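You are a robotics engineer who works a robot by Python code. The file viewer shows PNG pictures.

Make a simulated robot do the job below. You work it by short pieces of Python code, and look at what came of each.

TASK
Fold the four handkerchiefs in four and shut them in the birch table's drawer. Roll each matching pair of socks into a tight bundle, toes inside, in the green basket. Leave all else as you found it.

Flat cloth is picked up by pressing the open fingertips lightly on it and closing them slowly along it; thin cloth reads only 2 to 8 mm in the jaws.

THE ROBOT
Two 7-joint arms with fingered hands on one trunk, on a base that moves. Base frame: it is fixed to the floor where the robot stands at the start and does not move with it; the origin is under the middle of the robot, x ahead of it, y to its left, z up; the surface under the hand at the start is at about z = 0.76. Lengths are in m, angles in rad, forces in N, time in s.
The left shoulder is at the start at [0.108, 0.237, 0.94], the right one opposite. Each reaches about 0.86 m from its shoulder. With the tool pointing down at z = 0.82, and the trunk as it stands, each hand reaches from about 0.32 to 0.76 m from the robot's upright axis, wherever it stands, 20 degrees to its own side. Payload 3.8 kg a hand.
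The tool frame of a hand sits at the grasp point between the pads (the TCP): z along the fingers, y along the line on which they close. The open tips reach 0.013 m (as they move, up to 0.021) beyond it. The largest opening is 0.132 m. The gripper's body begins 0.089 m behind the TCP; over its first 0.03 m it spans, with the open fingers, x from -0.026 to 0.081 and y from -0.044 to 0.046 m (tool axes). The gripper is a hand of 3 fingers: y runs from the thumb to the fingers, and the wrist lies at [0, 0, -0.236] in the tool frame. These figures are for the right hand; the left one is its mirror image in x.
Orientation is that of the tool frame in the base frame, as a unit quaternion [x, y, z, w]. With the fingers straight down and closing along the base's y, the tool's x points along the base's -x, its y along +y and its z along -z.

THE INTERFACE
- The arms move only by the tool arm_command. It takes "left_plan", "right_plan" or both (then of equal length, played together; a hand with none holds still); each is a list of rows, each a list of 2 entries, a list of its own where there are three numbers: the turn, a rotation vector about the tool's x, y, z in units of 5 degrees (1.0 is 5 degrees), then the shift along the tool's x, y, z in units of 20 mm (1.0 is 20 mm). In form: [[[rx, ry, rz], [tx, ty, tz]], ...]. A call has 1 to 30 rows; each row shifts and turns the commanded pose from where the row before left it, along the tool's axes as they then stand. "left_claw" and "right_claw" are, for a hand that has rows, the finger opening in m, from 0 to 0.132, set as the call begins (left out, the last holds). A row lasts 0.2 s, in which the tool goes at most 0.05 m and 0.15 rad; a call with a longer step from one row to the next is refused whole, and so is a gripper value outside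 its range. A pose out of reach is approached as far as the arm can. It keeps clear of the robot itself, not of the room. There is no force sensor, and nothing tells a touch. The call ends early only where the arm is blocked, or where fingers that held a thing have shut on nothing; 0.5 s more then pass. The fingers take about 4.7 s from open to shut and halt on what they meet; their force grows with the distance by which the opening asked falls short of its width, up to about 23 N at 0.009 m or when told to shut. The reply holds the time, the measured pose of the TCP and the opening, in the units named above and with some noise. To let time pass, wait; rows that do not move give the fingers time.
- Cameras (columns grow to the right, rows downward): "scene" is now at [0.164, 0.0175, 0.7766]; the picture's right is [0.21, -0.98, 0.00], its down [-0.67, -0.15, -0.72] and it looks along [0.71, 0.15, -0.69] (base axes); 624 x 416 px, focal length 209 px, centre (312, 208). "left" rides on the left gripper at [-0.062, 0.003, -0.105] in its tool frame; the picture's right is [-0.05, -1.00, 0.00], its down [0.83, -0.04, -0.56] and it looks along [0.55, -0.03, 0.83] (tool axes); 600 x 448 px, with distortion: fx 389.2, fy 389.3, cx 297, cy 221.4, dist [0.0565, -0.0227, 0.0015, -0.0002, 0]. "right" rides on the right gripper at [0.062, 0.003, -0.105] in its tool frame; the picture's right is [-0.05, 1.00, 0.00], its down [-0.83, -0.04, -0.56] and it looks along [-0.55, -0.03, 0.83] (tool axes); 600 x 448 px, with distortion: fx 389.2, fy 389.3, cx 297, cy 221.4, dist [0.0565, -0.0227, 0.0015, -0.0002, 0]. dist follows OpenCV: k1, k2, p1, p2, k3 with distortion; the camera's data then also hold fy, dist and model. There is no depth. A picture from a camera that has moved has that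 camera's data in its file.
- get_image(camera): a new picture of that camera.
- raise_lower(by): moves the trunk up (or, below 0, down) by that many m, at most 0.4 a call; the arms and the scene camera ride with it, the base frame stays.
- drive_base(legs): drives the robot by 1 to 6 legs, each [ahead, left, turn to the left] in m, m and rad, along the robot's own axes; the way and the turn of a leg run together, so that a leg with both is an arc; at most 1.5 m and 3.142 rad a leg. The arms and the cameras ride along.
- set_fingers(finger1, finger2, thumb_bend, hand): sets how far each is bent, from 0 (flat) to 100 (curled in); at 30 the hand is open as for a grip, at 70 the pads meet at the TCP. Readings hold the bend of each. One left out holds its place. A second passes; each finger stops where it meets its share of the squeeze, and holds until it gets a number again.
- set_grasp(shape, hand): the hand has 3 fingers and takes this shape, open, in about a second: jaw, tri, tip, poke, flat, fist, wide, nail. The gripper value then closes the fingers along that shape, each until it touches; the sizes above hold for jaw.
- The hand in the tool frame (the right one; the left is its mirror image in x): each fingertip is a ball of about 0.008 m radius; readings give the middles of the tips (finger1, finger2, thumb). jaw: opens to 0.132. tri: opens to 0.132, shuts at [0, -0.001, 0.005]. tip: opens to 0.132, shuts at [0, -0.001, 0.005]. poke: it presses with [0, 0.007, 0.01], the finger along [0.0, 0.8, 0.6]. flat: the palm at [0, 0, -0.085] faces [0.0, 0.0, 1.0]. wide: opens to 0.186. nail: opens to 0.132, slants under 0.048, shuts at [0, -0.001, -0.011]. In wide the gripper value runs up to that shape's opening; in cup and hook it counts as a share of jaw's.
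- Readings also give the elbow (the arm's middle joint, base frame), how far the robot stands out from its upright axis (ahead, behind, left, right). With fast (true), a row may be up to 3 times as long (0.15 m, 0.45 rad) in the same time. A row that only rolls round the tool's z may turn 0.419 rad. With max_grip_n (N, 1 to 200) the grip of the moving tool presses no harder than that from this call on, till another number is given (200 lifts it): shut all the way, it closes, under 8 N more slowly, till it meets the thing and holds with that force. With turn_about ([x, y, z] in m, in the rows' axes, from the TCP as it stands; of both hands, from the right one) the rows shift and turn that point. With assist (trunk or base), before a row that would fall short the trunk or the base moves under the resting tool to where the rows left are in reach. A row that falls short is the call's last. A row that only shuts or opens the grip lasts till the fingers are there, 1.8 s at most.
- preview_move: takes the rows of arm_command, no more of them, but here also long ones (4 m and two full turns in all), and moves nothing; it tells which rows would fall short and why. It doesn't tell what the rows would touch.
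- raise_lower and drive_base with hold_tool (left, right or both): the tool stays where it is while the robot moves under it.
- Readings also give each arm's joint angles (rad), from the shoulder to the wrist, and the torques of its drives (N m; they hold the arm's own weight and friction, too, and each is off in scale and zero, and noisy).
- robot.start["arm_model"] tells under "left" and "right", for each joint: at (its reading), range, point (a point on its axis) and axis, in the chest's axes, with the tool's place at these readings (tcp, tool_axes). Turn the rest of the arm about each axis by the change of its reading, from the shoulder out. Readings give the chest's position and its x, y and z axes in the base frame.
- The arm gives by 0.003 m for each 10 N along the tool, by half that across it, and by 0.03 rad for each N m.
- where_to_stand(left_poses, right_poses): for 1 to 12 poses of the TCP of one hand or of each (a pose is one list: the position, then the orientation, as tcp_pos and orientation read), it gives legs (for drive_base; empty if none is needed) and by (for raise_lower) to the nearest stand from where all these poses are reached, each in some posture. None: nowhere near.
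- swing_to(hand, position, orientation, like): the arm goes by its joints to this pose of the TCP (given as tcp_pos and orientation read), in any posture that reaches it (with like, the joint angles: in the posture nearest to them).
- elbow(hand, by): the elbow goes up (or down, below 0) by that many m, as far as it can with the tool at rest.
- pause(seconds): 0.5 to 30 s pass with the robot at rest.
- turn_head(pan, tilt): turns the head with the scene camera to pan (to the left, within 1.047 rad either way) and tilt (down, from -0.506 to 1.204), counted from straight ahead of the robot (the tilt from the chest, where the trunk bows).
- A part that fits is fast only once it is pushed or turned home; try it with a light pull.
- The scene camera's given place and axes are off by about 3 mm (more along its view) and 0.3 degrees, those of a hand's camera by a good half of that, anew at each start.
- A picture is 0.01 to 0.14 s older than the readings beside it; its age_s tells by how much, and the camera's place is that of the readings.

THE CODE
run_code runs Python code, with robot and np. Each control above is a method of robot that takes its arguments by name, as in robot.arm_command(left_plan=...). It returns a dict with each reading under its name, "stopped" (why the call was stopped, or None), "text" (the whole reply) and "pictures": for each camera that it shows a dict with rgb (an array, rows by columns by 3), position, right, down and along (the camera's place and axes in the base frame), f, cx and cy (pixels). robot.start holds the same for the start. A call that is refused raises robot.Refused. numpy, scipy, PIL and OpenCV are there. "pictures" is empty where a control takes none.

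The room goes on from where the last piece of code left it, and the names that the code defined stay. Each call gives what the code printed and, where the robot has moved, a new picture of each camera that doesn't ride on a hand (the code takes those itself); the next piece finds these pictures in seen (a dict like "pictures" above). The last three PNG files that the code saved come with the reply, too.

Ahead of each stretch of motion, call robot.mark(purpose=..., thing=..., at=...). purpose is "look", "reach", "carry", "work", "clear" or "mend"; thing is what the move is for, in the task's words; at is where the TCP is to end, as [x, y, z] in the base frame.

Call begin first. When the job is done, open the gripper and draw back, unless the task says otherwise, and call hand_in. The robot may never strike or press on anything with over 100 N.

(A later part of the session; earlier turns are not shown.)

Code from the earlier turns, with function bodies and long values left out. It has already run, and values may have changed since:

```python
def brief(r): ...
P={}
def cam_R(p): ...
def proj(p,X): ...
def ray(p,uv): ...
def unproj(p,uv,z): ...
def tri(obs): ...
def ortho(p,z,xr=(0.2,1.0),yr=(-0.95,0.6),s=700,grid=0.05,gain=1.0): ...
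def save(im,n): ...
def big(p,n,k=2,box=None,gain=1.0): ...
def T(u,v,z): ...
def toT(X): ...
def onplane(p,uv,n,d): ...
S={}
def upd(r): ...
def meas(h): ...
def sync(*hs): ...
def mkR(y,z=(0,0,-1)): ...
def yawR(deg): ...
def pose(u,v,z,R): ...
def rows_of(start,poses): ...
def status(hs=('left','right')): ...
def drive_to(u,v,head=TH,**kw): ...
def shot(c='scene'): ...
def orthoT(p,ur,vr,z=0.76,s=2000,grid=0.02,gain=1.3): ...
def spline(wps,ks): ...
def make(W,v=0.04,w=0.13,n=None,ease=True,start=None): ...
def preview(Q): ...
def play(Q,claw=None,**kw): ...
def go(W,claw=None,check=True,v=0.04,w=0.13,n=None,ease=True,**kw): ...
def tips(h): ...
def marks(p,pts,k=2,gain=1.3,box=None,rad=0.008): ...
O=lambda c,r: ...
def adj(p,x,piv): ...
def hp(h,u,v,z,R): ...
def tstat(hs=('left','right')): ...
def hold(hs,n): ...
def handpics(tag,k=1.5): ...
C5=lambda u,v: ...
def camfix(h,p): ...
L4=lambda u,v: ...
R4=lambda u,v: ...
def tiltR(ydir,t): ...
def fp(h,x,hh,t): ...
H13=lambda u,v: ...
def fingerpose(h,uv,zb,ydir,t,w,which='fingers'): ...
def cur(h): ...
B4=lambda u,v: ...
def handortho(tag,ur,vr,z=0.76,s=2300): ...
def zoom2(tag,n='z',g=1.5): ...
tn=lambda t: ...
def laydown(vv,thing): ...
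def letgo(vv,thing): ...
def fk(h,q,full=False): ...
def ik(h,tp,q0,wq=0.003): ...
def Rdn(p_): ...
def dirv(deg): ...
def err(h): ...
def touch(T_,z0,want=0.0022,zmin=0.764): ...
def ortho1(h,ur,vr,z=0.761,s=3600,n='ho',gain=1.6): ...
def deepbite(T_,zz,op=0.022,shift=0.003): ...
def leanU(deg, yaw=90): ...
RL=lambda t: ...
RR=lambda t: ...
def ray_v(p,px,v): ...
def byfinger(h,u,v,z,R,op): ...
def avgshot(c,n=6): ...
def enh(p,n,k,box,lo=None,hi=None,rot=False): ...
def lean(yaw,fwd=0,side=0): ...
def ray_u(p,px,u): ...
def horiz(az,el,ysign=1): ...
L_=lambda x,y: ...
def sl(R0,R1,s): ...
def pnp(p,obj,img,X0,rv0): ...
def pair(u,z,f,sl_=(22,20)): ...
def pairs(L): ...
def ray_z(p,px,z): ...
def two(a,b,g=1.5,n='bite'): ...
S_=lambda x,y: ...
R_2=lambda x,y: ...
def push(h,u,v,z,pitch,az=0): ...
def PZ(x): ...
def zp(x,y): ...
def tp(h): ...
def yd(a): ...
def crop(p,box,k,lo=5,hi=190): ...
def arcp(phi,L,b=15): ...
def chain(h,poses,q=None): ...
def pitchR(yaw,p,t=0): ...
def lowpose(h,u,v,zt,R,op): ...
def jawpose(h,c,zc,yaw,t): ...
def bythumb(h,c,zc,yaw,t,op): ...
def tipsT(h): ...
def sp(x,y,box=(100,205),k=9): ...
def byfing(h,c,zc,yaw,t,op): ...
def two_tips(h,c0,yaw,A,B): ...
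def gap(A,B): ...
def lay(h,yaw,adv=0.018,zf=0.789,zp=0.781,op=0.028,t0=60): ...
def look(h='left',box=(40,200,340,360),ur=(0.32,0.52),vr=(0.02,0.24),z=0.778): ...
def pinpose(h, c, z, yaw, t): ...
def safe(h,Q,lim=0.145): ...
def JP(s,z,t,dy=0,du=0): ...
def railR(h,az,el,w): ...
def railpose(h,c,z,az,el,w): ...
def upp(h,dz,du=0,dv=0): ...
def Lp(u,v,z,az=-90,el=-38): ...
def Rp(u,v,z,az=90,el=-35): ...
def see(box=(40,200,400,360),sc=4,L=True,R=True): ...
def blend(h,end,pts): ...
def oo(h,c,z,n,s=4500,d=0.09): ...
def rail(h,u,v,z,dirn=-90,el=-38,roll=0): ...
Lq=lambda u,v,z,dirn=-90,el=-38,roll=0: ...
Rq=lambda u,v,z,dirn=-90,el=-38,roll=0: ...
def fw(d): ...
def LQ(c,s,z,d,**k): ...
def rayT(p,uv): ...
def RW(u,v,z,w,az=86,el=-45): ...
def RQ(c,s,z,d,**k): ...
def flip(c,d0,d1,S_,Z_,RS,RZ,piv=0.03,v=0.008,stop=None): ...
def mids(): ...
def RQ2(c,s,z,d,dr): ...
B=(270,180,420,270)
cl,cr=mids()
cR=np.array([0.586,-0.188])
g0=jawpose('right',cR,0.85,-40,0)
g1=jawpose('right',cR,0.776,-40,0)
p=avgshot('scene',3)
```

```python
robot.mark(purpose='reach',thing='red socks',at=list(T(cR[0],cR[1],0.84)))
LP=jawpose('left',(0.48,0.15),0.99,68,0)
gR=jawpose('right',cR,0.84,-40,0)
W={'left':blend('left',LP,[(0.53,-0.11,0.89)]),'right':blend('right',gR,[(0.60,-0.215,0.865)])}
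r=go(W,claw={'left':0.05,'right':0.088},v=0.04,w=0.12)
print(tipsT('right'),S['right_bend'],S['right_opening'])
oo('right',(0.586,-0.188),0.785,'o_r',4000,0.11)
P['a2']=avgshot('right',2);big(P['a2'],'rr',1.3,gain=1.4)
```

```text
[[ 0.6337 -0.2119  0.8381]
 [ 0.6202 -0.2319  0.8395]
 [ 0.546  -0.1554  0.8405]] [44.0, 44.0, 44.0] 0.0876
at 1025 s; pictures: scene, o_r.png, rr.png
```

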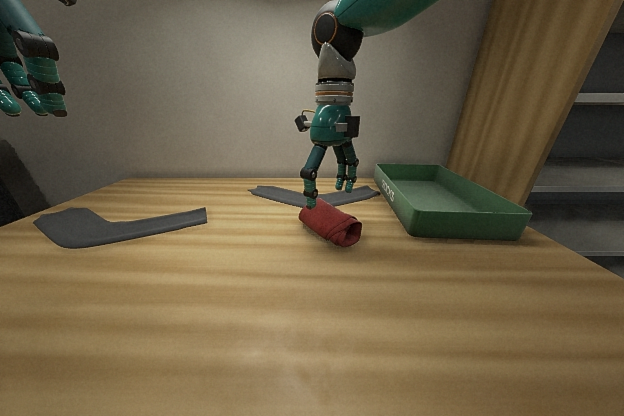

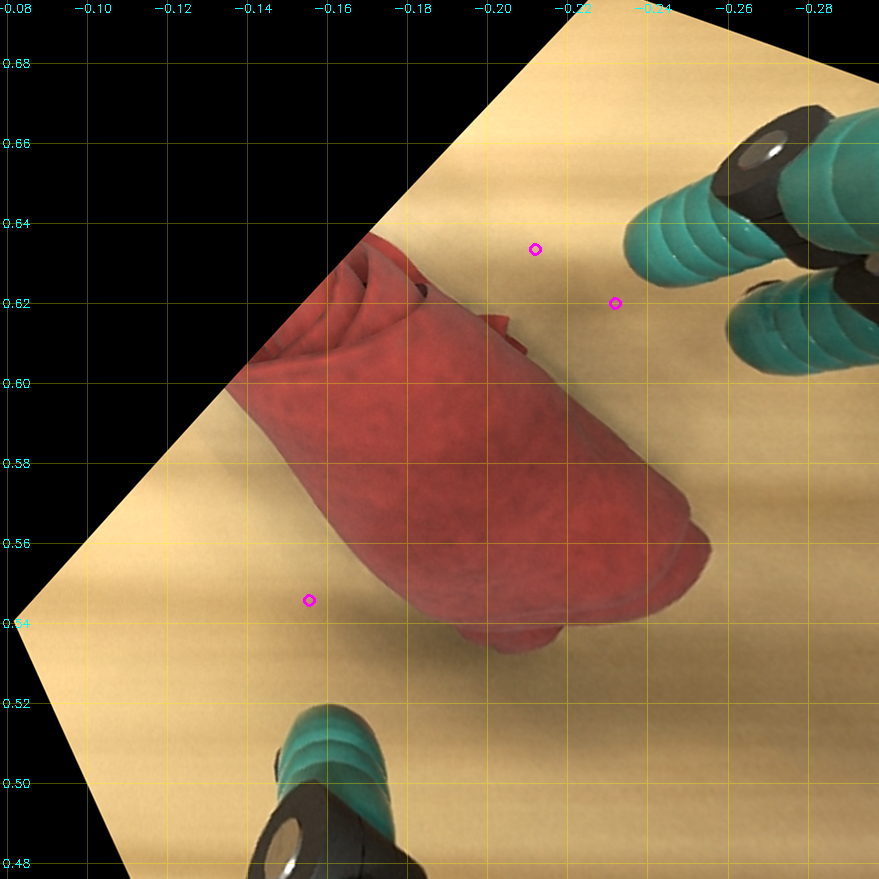

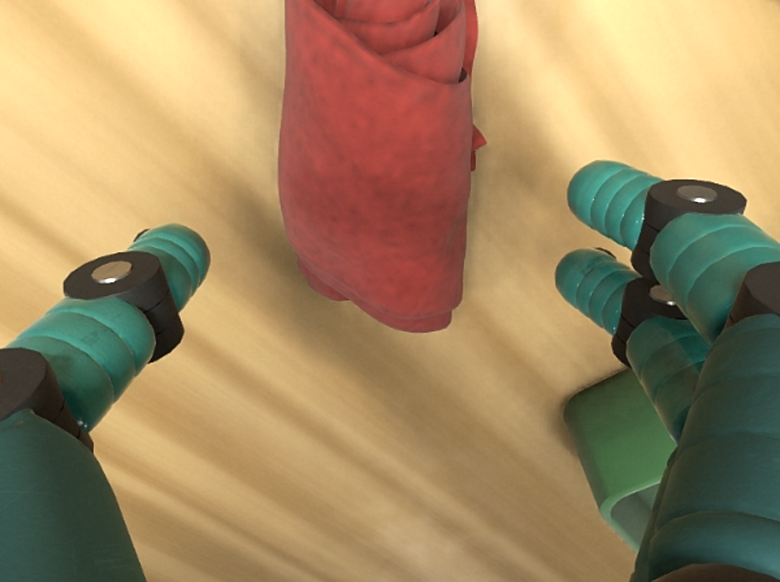

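```python
cR=np.array([0.587,-0.188])
robot.mark(purpose='reach',thing='red socks',at=list(T(cR[0],cR[1],0.779)))
r=go({'right':[jawpose('right',cR,0.7745,-41,0)]},v=0.02)
print(tipsT('right'),err('right'))
r=upd(robot.set_fingers(finger1=60,finger2=60,thumb_bend=60,hand='right'))
print(tipsT('right'),S['right_bend'],S['right_opening'],r['stopped'])
see(B,6,L=False)
```

```text
[[ 0.6341 -0.2133  0.7722]
 [ 0.6202 -0.233   0.7738]
 [ 0.5475 -0.1551  0.7746]] [ 0.00033864 -0.00090765 -0.0007    ]
[[ 0.6159 -0.197   0.773 ]
 [ 0.599  -0.2146  0.7727]
 [ 0.5679 -0.1721  0.7752]] [59.0, 60.0, 60.0] 0.0384 None
at 1028 s; pictures: scene, rr.png, z_now.png
```

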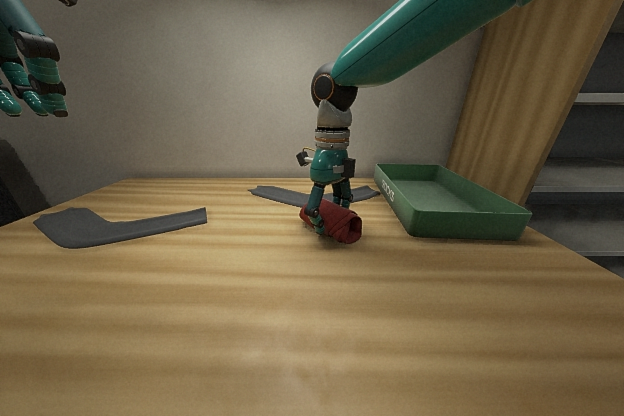

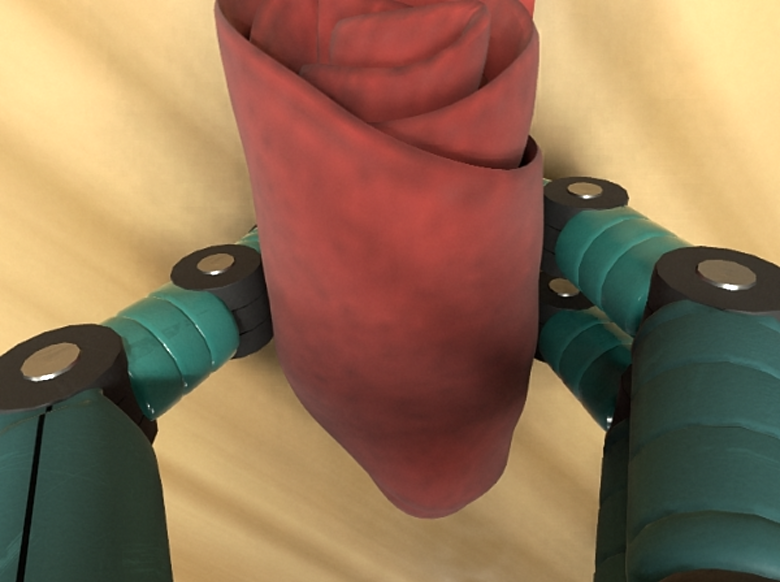

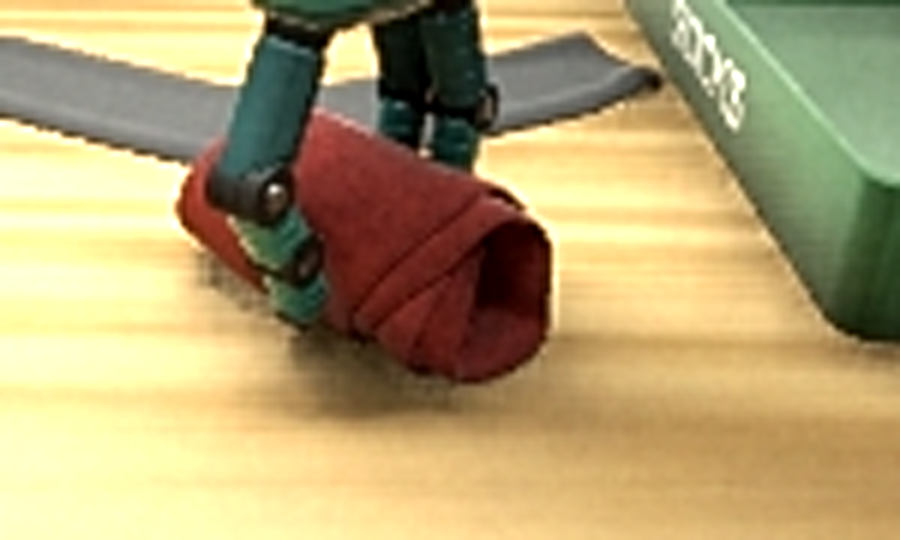

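```python
robot.mark(purpose='carry',thing='red socks',at=list(T(0.75,-0.46,0.787)))
r=go({'right':[jawpose('right',cR,0.81,-41,0),jawpose('right',cR+[0.01,-0.02],0.875,-36,0)]},v=0.022)
print(tipsT('right'),S['right_bend'],S['right_opening'],r['stopped'])
see((270,130,420,250),6,L=False)
```

```text
[[ 0.6255 -0.2136  0.8731]
 [ 0.6114 -0.2329  0.8732]
 [ 0.577  -0.1931  0.8759]] [59.0, 60.0, 60.0] 0.0376 None
at 1030 s; pictures: scene, rr.png, z_now.png
```

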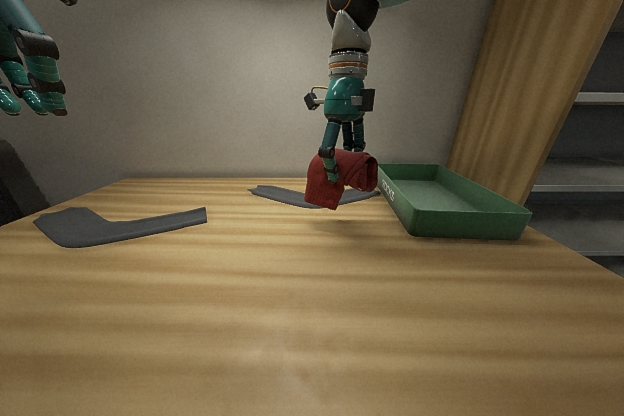

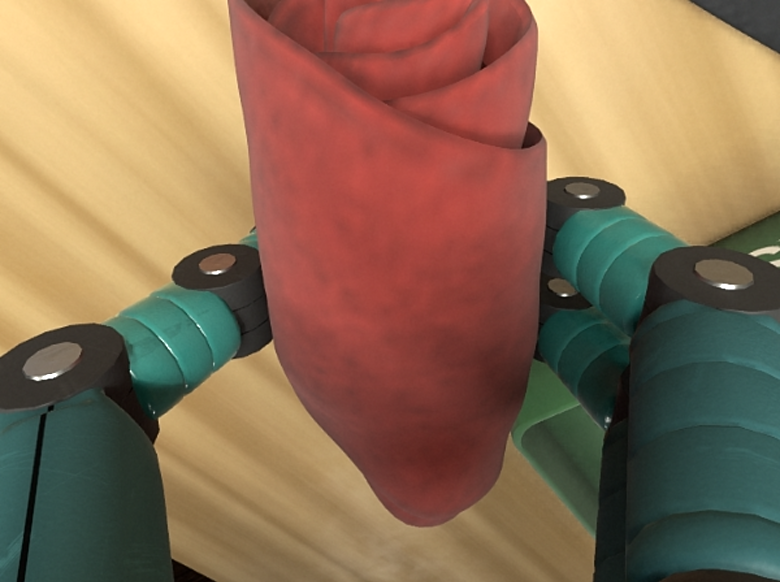

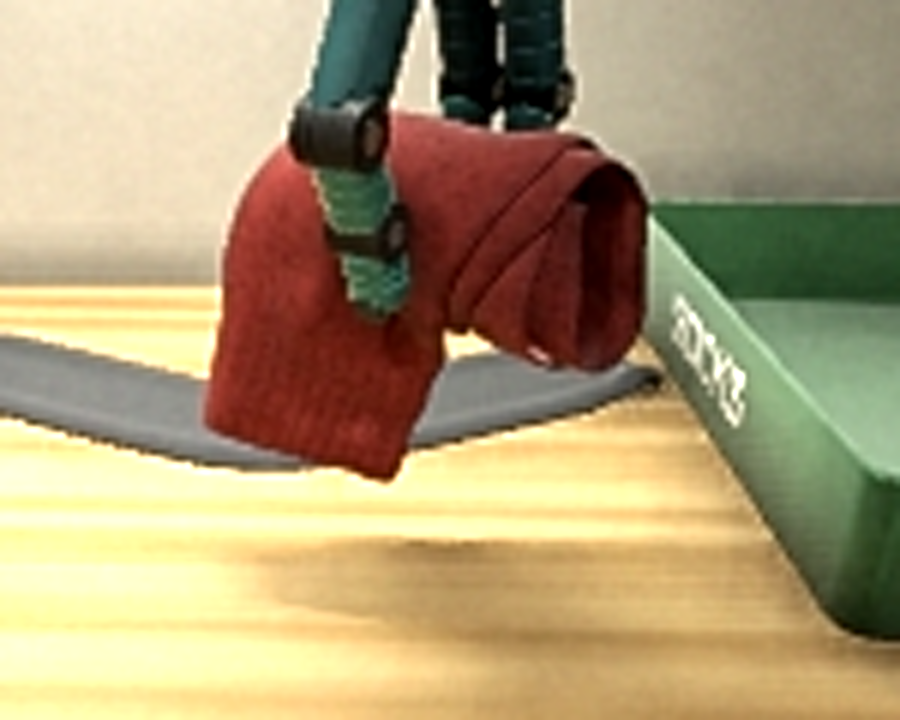

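```python
print(P['b']['position'],[ (k,v) for k,v in S.items() if 'stands' in k or 'out' in k])
r=upd(robot.raise_lower(by=-0.12,hold_tool='right'));print(r['stopped']);sync()
print(tipsT('right'),tipsT('left'),S['chest position'],S['trunk travel left (down, up)'])
W=[jawpose('right',(0.62,-0.27),0.91,-28,0),jawpose('right',(0.70,-0.40),0.915,-12,-3),jawpose('right',(0.785,-0.455),0.875,-3,-7)]
W2=[jawpose('right',(0.79,-0.455),0.825,-3,-7),jawpose('right',(0.745,-0.455),0.779,-3,3)]
print(preview(make({'right':W+W2},0.05,0.15))[:400])
```

```text
[ 0.1885 -0.1919  0.9881] [('stands out', [0.64, 0.28, 0.58, 0.35]), ("left joints allow a turn about the tool's z of", [5.061, -0.873]), ("right joints allow a turn about the tool's z of", [1.745, -4.538])]
None
[[ 0.6259 -0.2134  0.8747]
 [ 0.612  -0.2328  0.8748]
 [ 0.5773 -0.1933  0.8775]] [[0.5049 0.1766 0.8694]
 [0.4822 0.1853 0.8706]
 [0.4679 0.1193 0.8718]] [0.0521, -0.1693, 1.0015] [-0.299, 0.183]
right hand would fall short: row 8, 9 (row 8: the arm is stretched; short by 0.021 m and 0.017 rad; the last pose is in reach with the trunk moved by -0.15 m; with assist the robot looks for a place from which the rows are in reach)
right fingertips at the last pose, as now bent (base frame): [[0.684, -0.577, 0.775], [0.679, -0.6, 0.775], [0.632, -0.577, 0.78]]
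at 1034 s; pictures: scene
```

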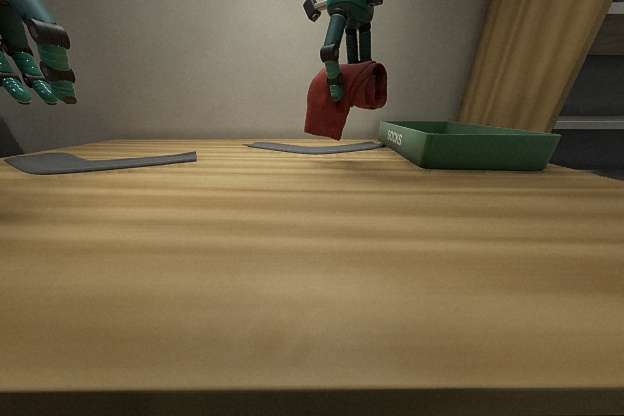

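```python
for (ut,tt,uf,tf) in ((0.785,-12,0.74,0),(0.78,-10,0.735,0),(0.78,-12,0.735,-3),(0.775,-10,0.73,0),(0.77,-8,0.725,0)):
    W=[jawpose('right',(0.62,-0.27),0.91,-28,0),jawpose('right',(0.70,-0.40),0.915,-12,-4),jawpose('right',(ut-0.005,-0.455),0.875,-5,tt)]
    W2=[jawpose('right',(ut,-0.455),0.825,-5,tt),jawpose('right',(uf,-0.452),0.779,-5,tf)]
    Q=make({'right':W+W2},0.025,0.15)
    print(ut,tt,uf,tf,len(Q['right']),preview(Q)[:130])
```

```text
0.785 -12 0.74 0 21 every row is in reach
right fingertips at the last pose, as now bent (base frame): [[0.68, -0.574, 0.777], [0.674, -0.597, 0.777],
0.78 -10 0.735 0 20 every row is in reach
right fingertips at the last pose, as now bent (base frame): [[0.675, -0.573, 0.777], [0.669, -0.597, 0.777]
0.78 -12 0.735 -3 20 every row is in reach
right fingertips at the last pose, as now bent (base frame): [[0.675, -0.573, 0.778], [0.669, -0.597, 0.778]
0.775 -10 0.73 0 20 every row is in reach
right fingertips at the last pose, as now bent (base frame): [[0.67, -0.573, 0.776], [0.664, -0.596, 0.776],
0.77 -8 0.725 0 20 every row is in reach
right fingertips at the last pose, as now bent (base frame): [[0.666, -0.572, 0.777], [0.66, -0.595, 0.777],
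at 1035 s; pictures: scene
```

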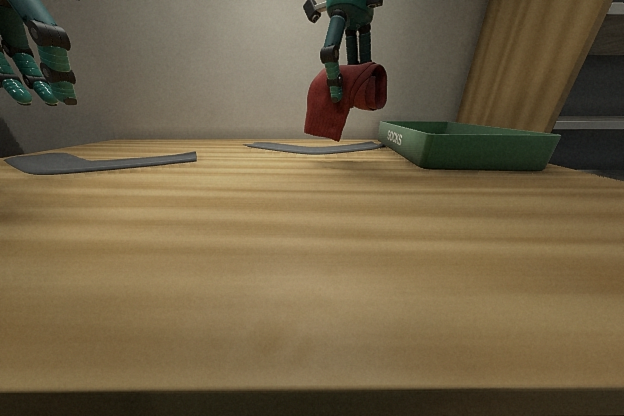

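```python
W=[jawpose('right',(0.62,-0.27),0.912,-28,0),jawpose('right',(0.70,-0.40),0.917,-12,-4),jawpose('right',(0.775,-0.455),0.885,-5,-11),jawpose('right',(0.785,-0.455),0.85,-5,-12)]
r=go({'right':W},v=0.028)
print(tipsT('right'),S['right_opening'])
P['a2']=avgshot('right',2);big(P['a2'],'rr',1.3,gain=1.4)
oo('right',(0.75,-0.46),0.765,'o_r',2500,0.17)
P['b']=avgshot('scene',3);enh(P['b'],'z_now',4,(360,20,580,190),lo=5,hi=150)
```

```text
[[ 0.8099 -0.4464  0.8514]
 [ 0.8079 -0.4703  0.8518]
 [ 0.7583 -0.4542  0.8439]] 0.0374
at 1039 s; pictures: scene, rr.png, o_r.png, z_now.png
```

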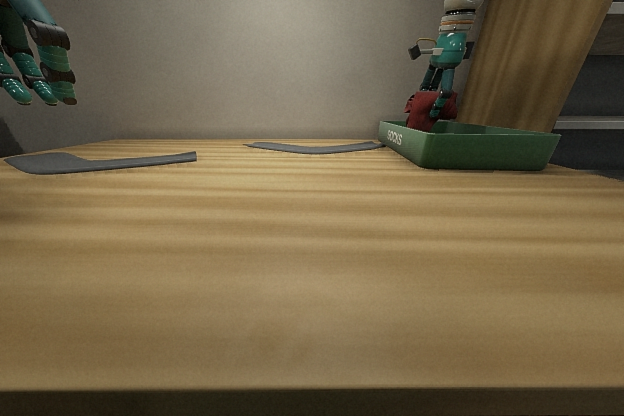

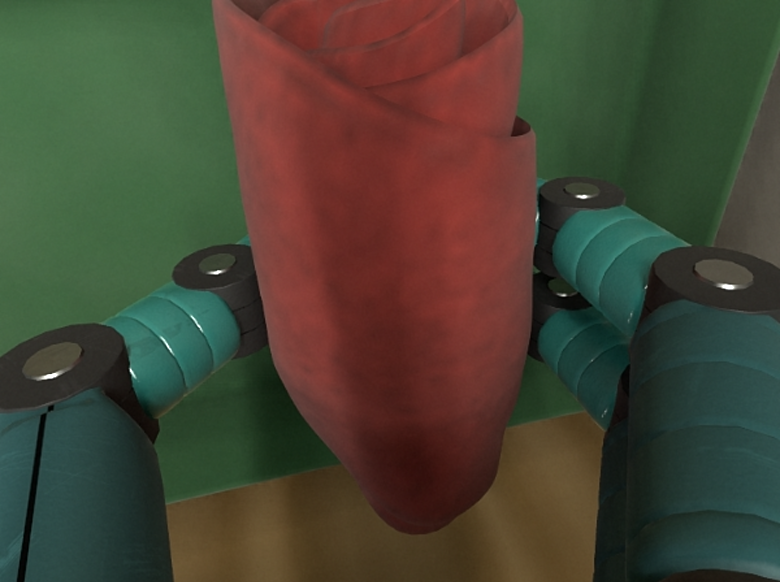

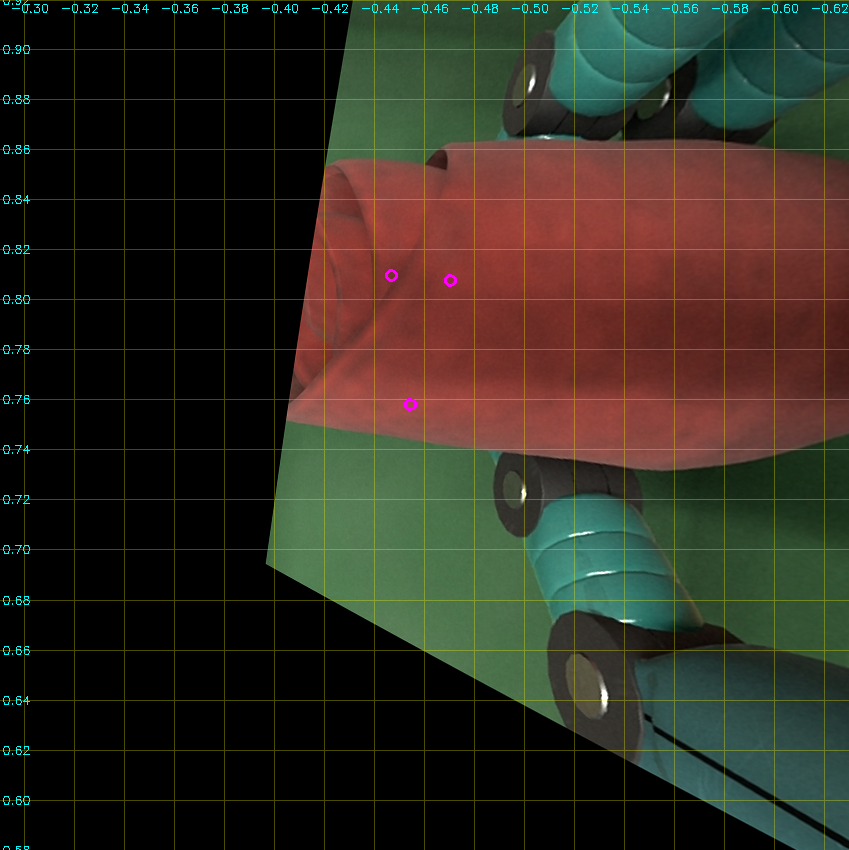

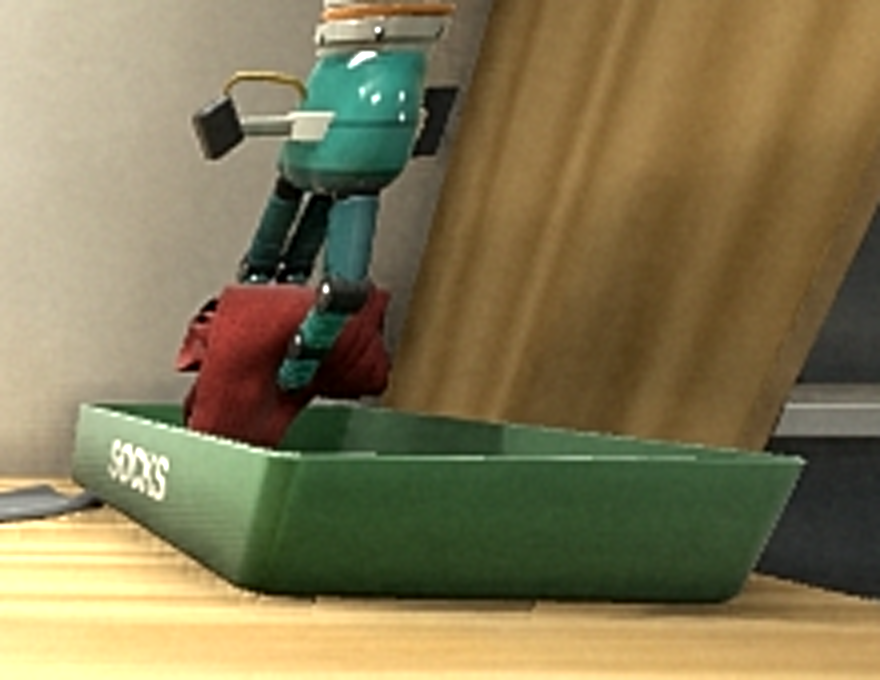

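```python
W=[jawpose('right',(0.786,-0.457),0.824,-5,-12),jawpose('right',(0.768,-0.456),0.802,-5,-8),jawpose('right',(0.748,-0.455),0.786,-5,-2),jawpose('right',(0.740,-0.454),0.7785,-5,1)]
r=go({'right':W},v=0.012,w=0.06)
print(tipsT('right'),S['right_opening'],err('right'))
P['a2']=avgshot('right',2);big(P['a2'],'rr',1.3,gain=1.4)
P['b']=avgshot('scene',3);enh(P['b'],'z_now',4,(360,20,580,190),lo=5,hi=150)
```

```text
[[ 0.7657 -0.4456  0.7764]
 [ 0.763  -0.4692  0.7764]
 [ 0.713  -0.4529  0.7797]] 0.038 [-0.00144023 -0.0011332  -0.00039059]
at 1042 s; pictures: scene, rr.png, z_now.png
```

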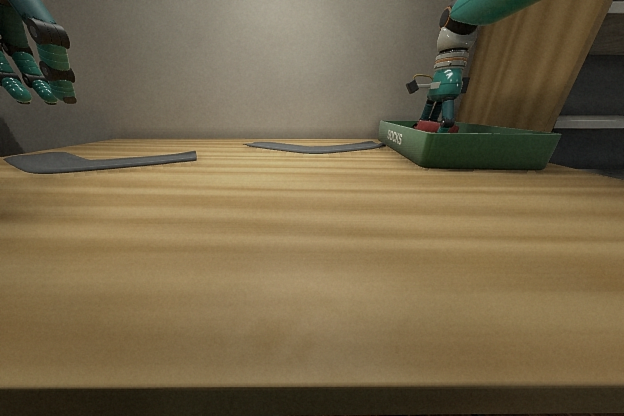

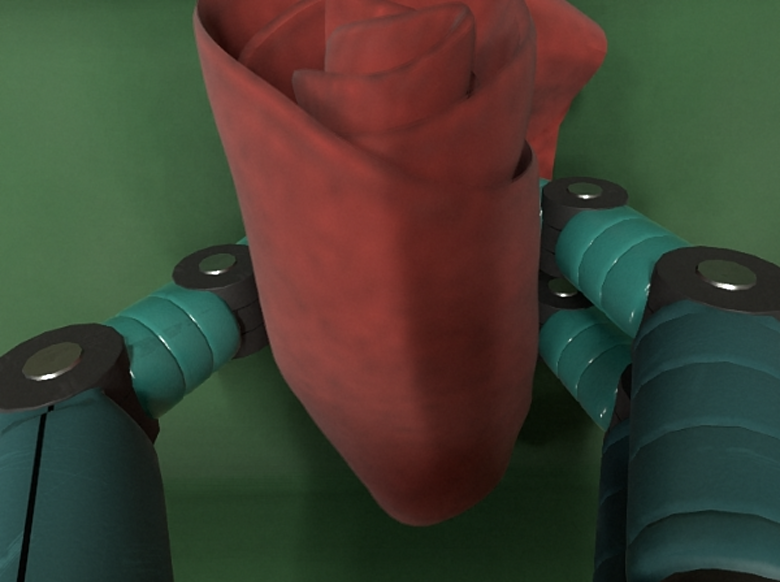

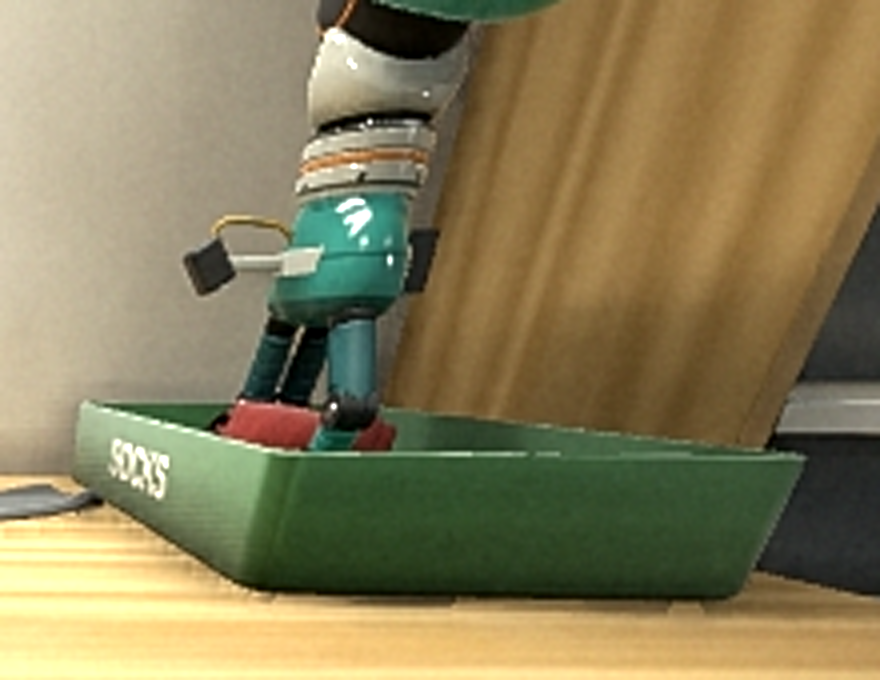

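```python
robot.mark(purpose='clear',thing='red socks',at=list(T(0.74,-0.454,0.79)))
r=go({'right':[jawpose('right',(0.746,-0.454),0.784,-5,0)]},claw={'right':0.078},n=8)
print(tipsT('right'),S['right_opening'],err('right'))
P['a2']=avgshot('right',2);big(P['a2'],'rr',1.3,gain=1.6)
```

```text
[[ 0.7911 -0.446   0.782 ]
 [ 0.7894 -0.4709  0.7821]
 [ 0.6955 -0.4513  0.7831]] 0.0796 [-0.00330129 -0.00056551 -0.0013    ]
at 1044 s; pictures: scene, rr.png
```

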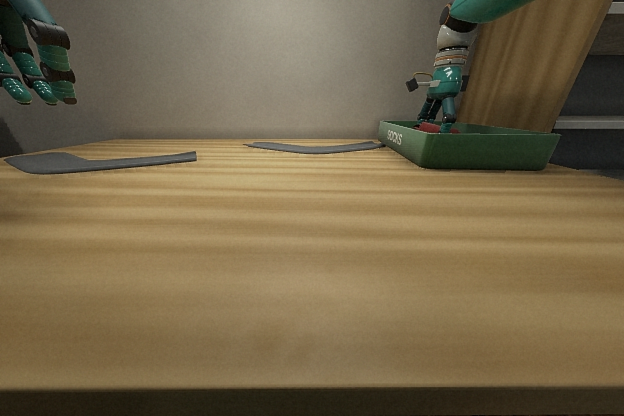

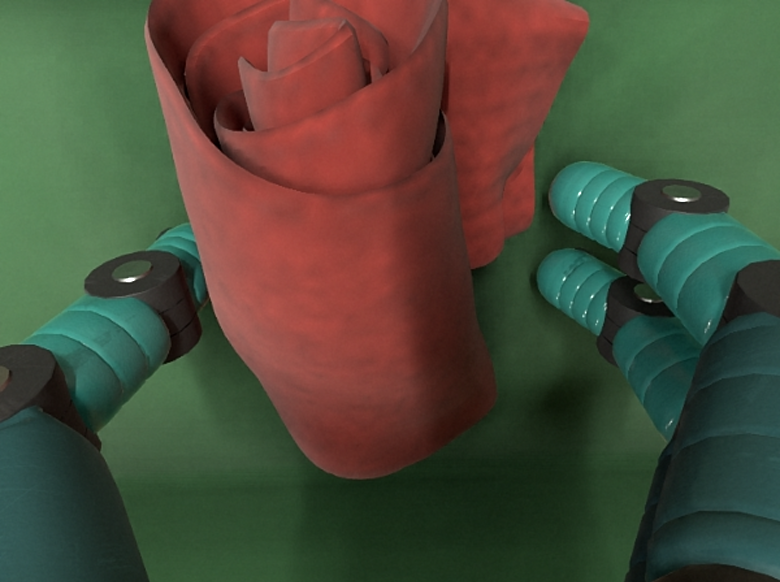

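```python
def thumbpose(h,p,yaw,t):
    R=tiltR(yd(yaw),t);o=toT(R.apply(TH_));return hp(h,p[0]-o[0],p[1]-o[1],p[2]-o[2],R)
mp=meas('right');TH_=mp[1].inv().apply(tips('right')[2]-mp[0]);print(TH_)
path=[((0.702,-0.452,0.790),-4),((0.713,-0.453,0.802),-9),((0.727,-0.454,0.811),-14),((0.741,-0.455,0.814),-17),((0.752,-0.456,0.811),-19),((0.757,-0.456,0.804),-20)]
W=[thumbpose('right',p,-5,t) for p,t in path]
print(preview(make({'right':W},0.008,0.06)))
oo('right',(0.745,-0.46),0.79,'o_r',4000,0.11)
```

```text
[-0.0008 -0.0478  0.0041]
every row is in reach
right fingertips at the last pose, as now bent (base frame): [[0.758, -0.596, 0.834], [0.752, -0.619, 0.833], [0.668, -0.585, 0.803]]
at 1044 s; pictures: scene, o_r.png
```

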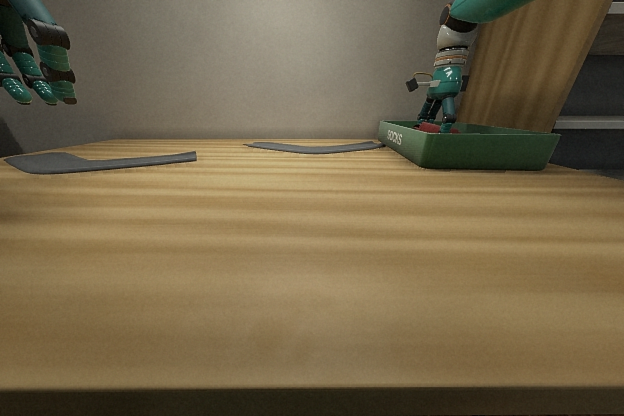

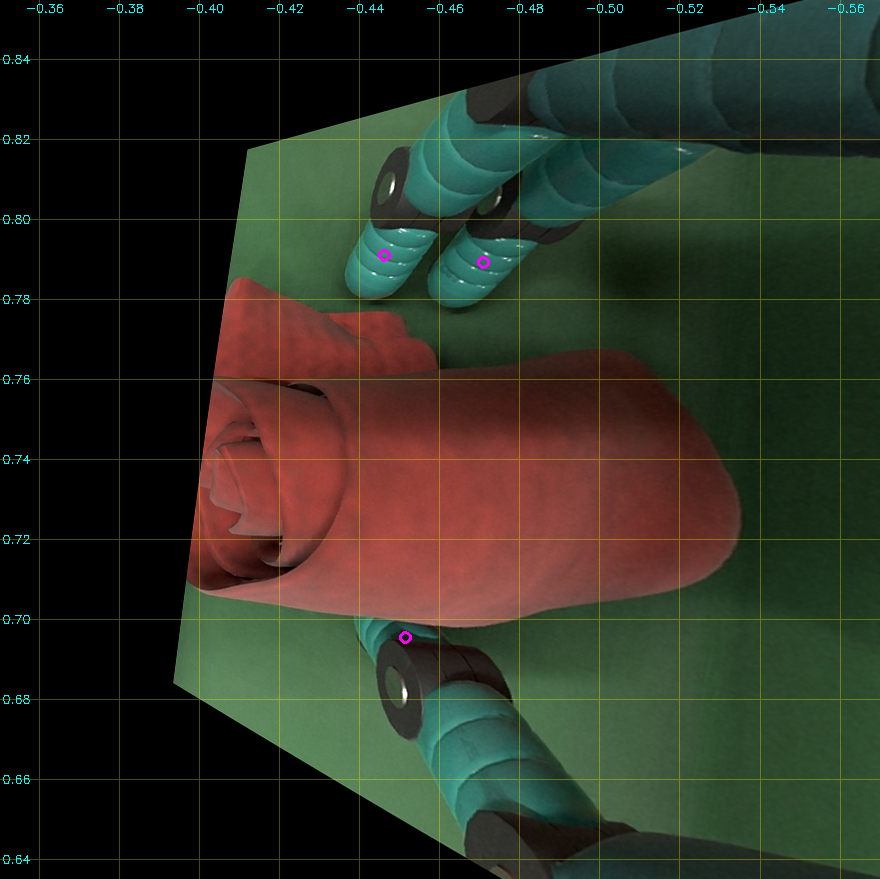

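```python
robot.mark(purpose='mend',thing='red socks',at=list(T(0.80,-0.46,0.82)))
r=go({'right':W},v=0.008,w=0.06)
print(tipsT('right'),S['right_opening'],err('right'))
P['a2']=avgshot('right',2);big(P['a2'],'rr',1.3,gain=1.6)
oo('right',(0.765,-0.46),0.79,'o_r',4000,0.11)
```

```text
[[ 0.8452 -0.4514  0.8343]
 [ 0.8435 -0.4762  0.8344]
 [ 0.7549 -0.4572  0.8032]] 0.0796 [-0.00206768 -0.00113269 -0.0010013 ]
at 1047 s; pictures: scene, rr.png, o_r.png
```

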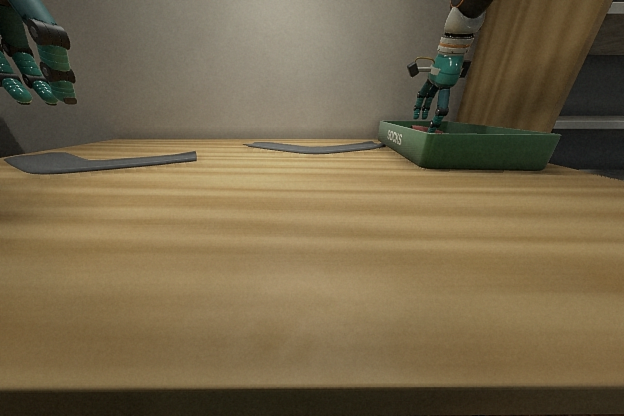

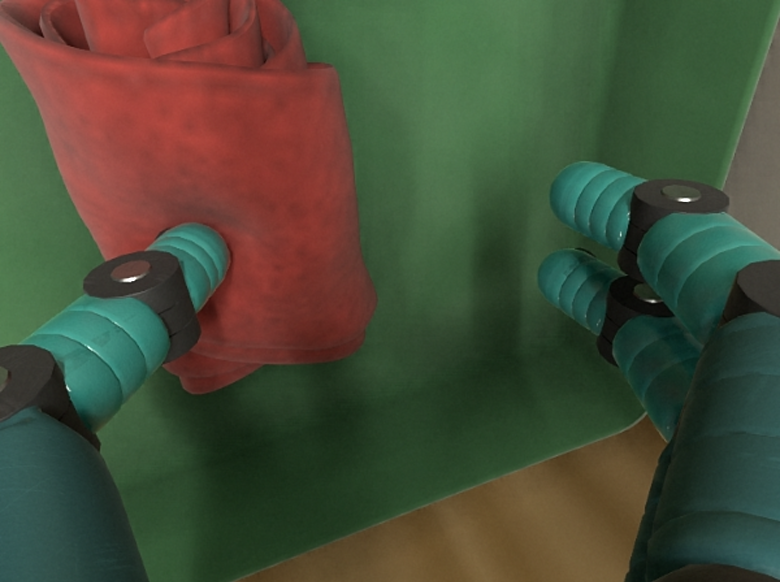

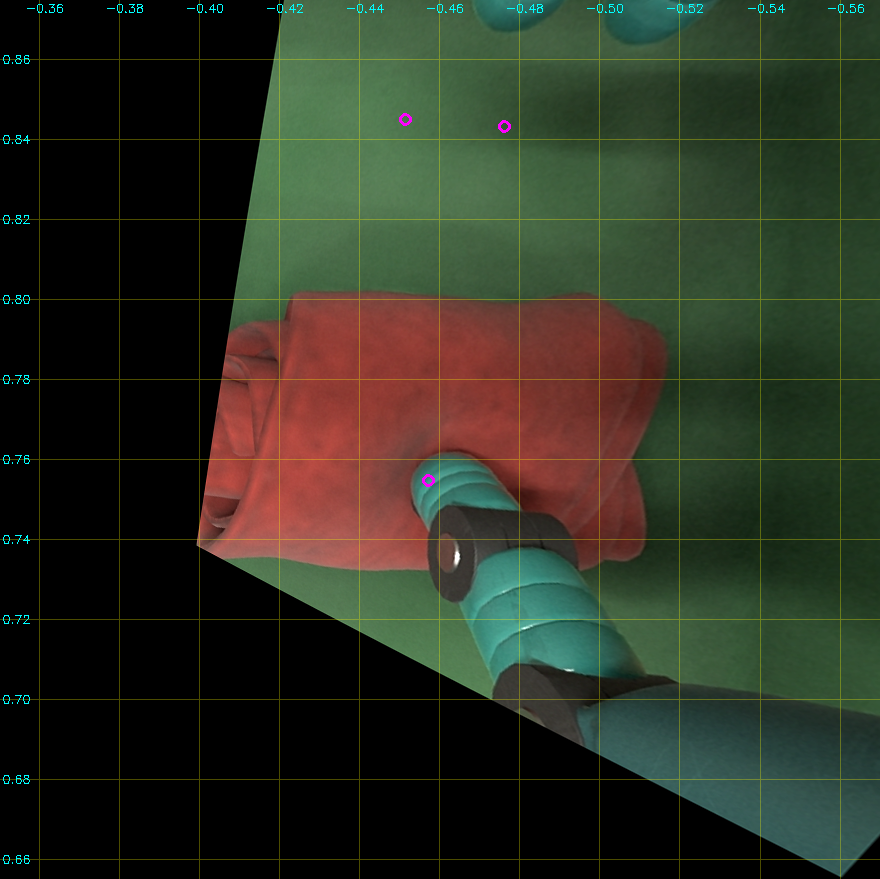

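```python
robot.mark(purpose='clear',thing='red socks',at=list(T(0.77,-0.42,0.89)))
W=[thumbpose('right',(0.756,-0.456,0.822),-5,-20),thumbpose('right',(0.745,-0.45,0.845),-3,-18)]
r=go({'right':W},v=0.008,w=0.06)
P['a2']=avgshot('right',2);big(P['a2'],'r1',1.3,gain=1.6)
r=go({'right':[jawpose('right',(0.765,-0.425),0.89,8,-15)]},v=0.03)
P['a3']=avgshot('right',2);big(P['a3'],'rr',1.3,gain=1.6)
oo('right',(0.765,-0.46),0.79,'o_r',4000,0.11)
```

```text
at 1050 s; pictures: scene, r1.png, rr.png, o_r.png
```

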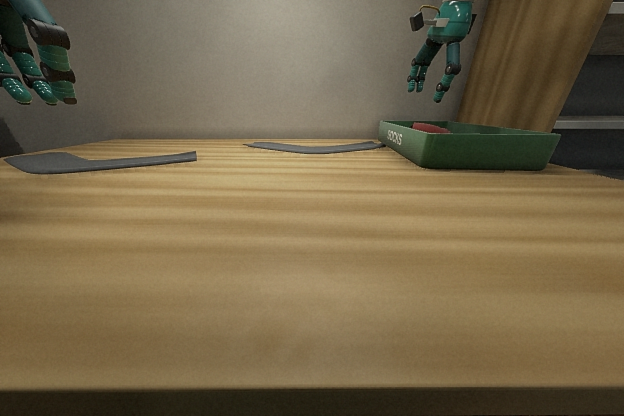

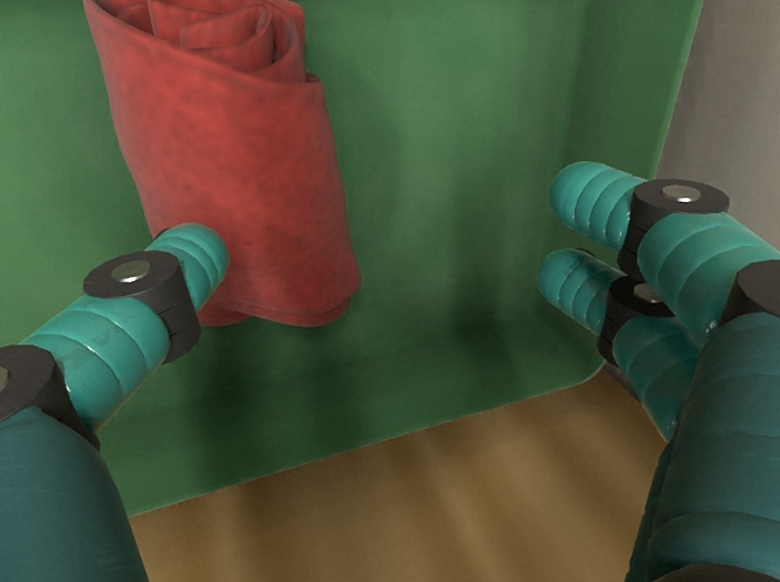

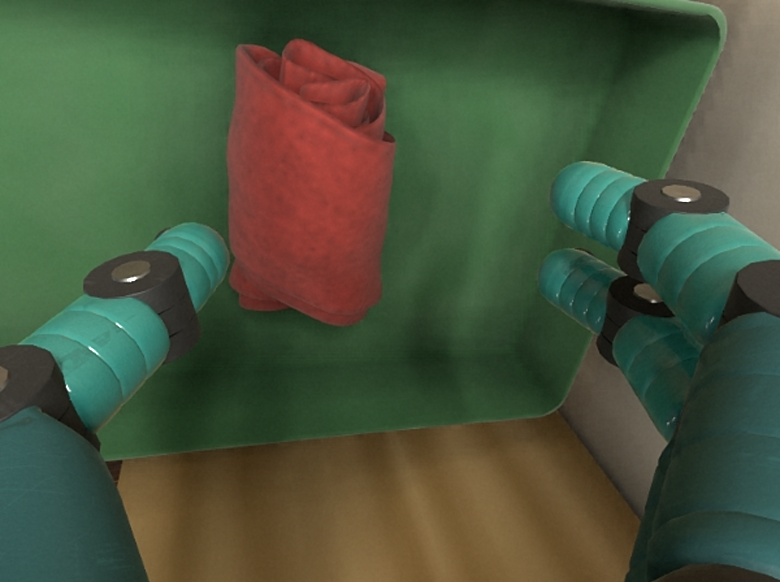

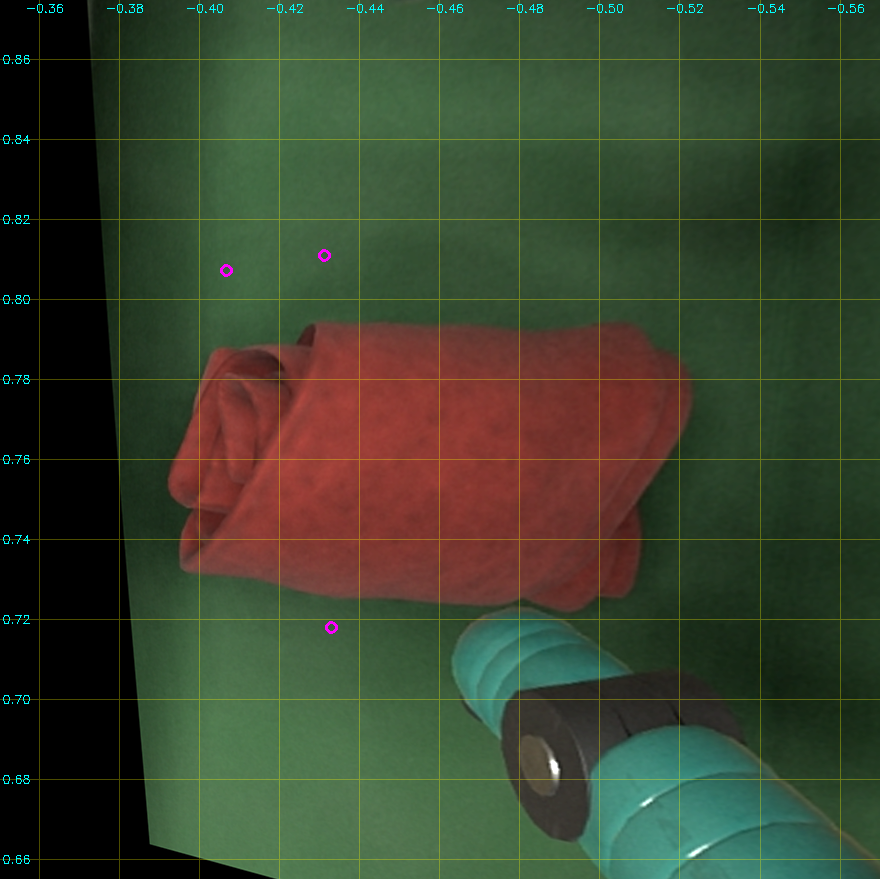

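```python
robot.mark(purpose='reach',thing='dark socks',at=list(T(0.765,-0.17,0.86)))
Rb=pitchR(90,12,0)
pre=lowpose('right',0.755,-0.17,0.87,Rb,0.132)
dn=lowpose('right',0.765,-0.17,0.768,Rb,0.132)
R1=pitchR(90,4,0)
test=blend('right',pre,[(0.76,-0.30,0.895)])+[dn,lowpose('right',0.62,-0.15,0.768,pitchR(90,6,0),0.132),lowpose('right',0.46,-0.13,0.768,pitchR(90,0,0),0.132),lowpose('right',0.42,0.0,0.768,pitchR(90,0,0),0.132)]
print(preview(make({'right':test},0.05,0.15))[:400])
r=go({'right':blend('right',pre,[(0.76,-0.30,0.895)])},claw={'right':0.132},v=0.035,w=0.13)
print(tipsT('right'),S['right_opening'],err('right'))
P['a2']=avgshot('right',2);big(P['a2'],'rr',1.3,gain=1.6)
ortho1('right',(0.62,0.92),(-0.40,0.08),z=0.761,s=2000,n='o_r',gain=1.5);0
```

```text
every row is in reach
right fingertips at the last pose, as now bent (base frame): [[0.407, -0.032, 0.767], [0.431, -0.036, 0.766], [0.403, -0.128, 0.768]]
[[ 0.7416 -0.0963  0.8676]
 [ 0.7649 -0.0962  0.8732]
 [ 0.7528 -0.2453  0.8703]] 0.1312 [-0.00263438 -0.00044741 -0.00238568]
at 1054 s; pictures: scene, rr.png, o_r.png
```

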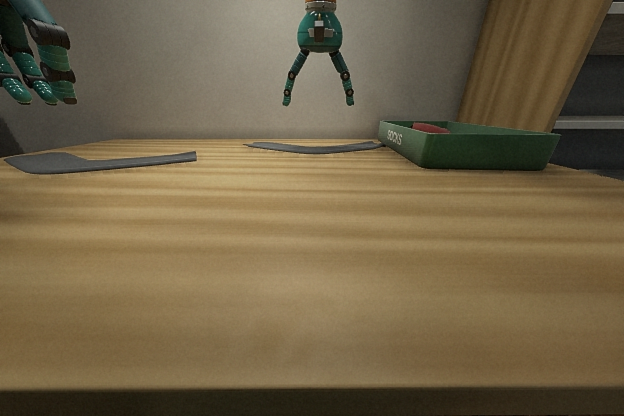

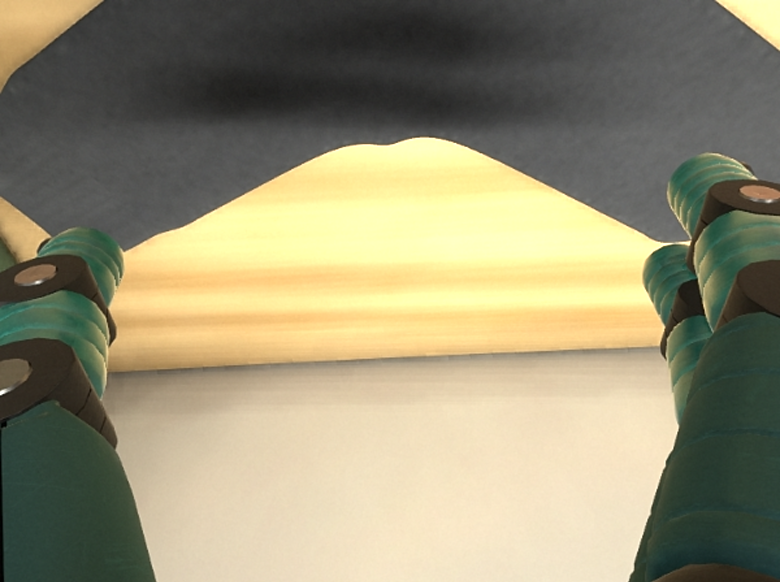

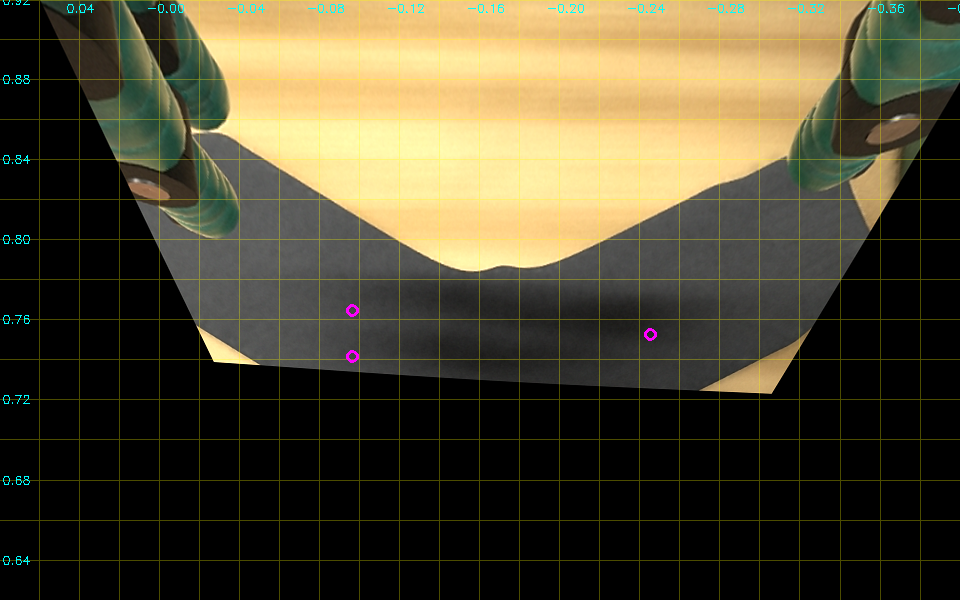

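```python
p=avgshot('scene',3)
for px in ((244,145),(196,152),(196,160),(5,159)): print(px,ray_z(p,px,0.761).round(3))
Rb=pitchR(90,5,-0.5)
dn=lowpose('right',0.762,-0.17,0.7715,Rb,0.132)
r=go({'right':[lowpose('right',0.762,-0.17,0.79,Rb,0.132),dn]},v=0.02)
print(tipsT('right'),S['right_opening'],err('right'))
P['a2']=avgshot('right',2);big(P['a2'],'rr',1.3,gain=1.6)
enh(avgshot('scene',3),'z_now',5,(220,90,420,180),lo=5,hi=150)
```

```text
(244, 145) [0.807 0.032 0.761]
(196, 152) [0.706 0.116 0.761]
(196, 160) [0.622 0.075 0.761]
(5, 159) [0.631 0.471 0.761]
NOT RUN: right hand would fall short: row 1, 2, 3, 4, 5, 6 (row 1: the arm is stretched; short by 0.006 m and 0.017 rad; no clear posture reaches the last pose from here; it does with the base 0.1 m ahead and 0.0 to the left; it does with the tool turned by [0.297, -0.419, 0.035] rad about the base axes; with assist the robot looks for a place from which the rows are in reach)
right fingertips at the last pose, as now bent (base frame): [[0.721, -0.23, 0.769], [0.745, -0.234, 0.771], [0.708, -0.379, 0.77]]
[[ 0.7416 -0.0963  0.8676]
 [ 0.7649 -0.0962  0.8732]
 [ 0.7528 -0.2453  0.8703]] 0.1312 [-0.00263438 -0.00044741 -0.00238568]
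at 1054 s; pictures: scene, rr.png, z_now.png
```

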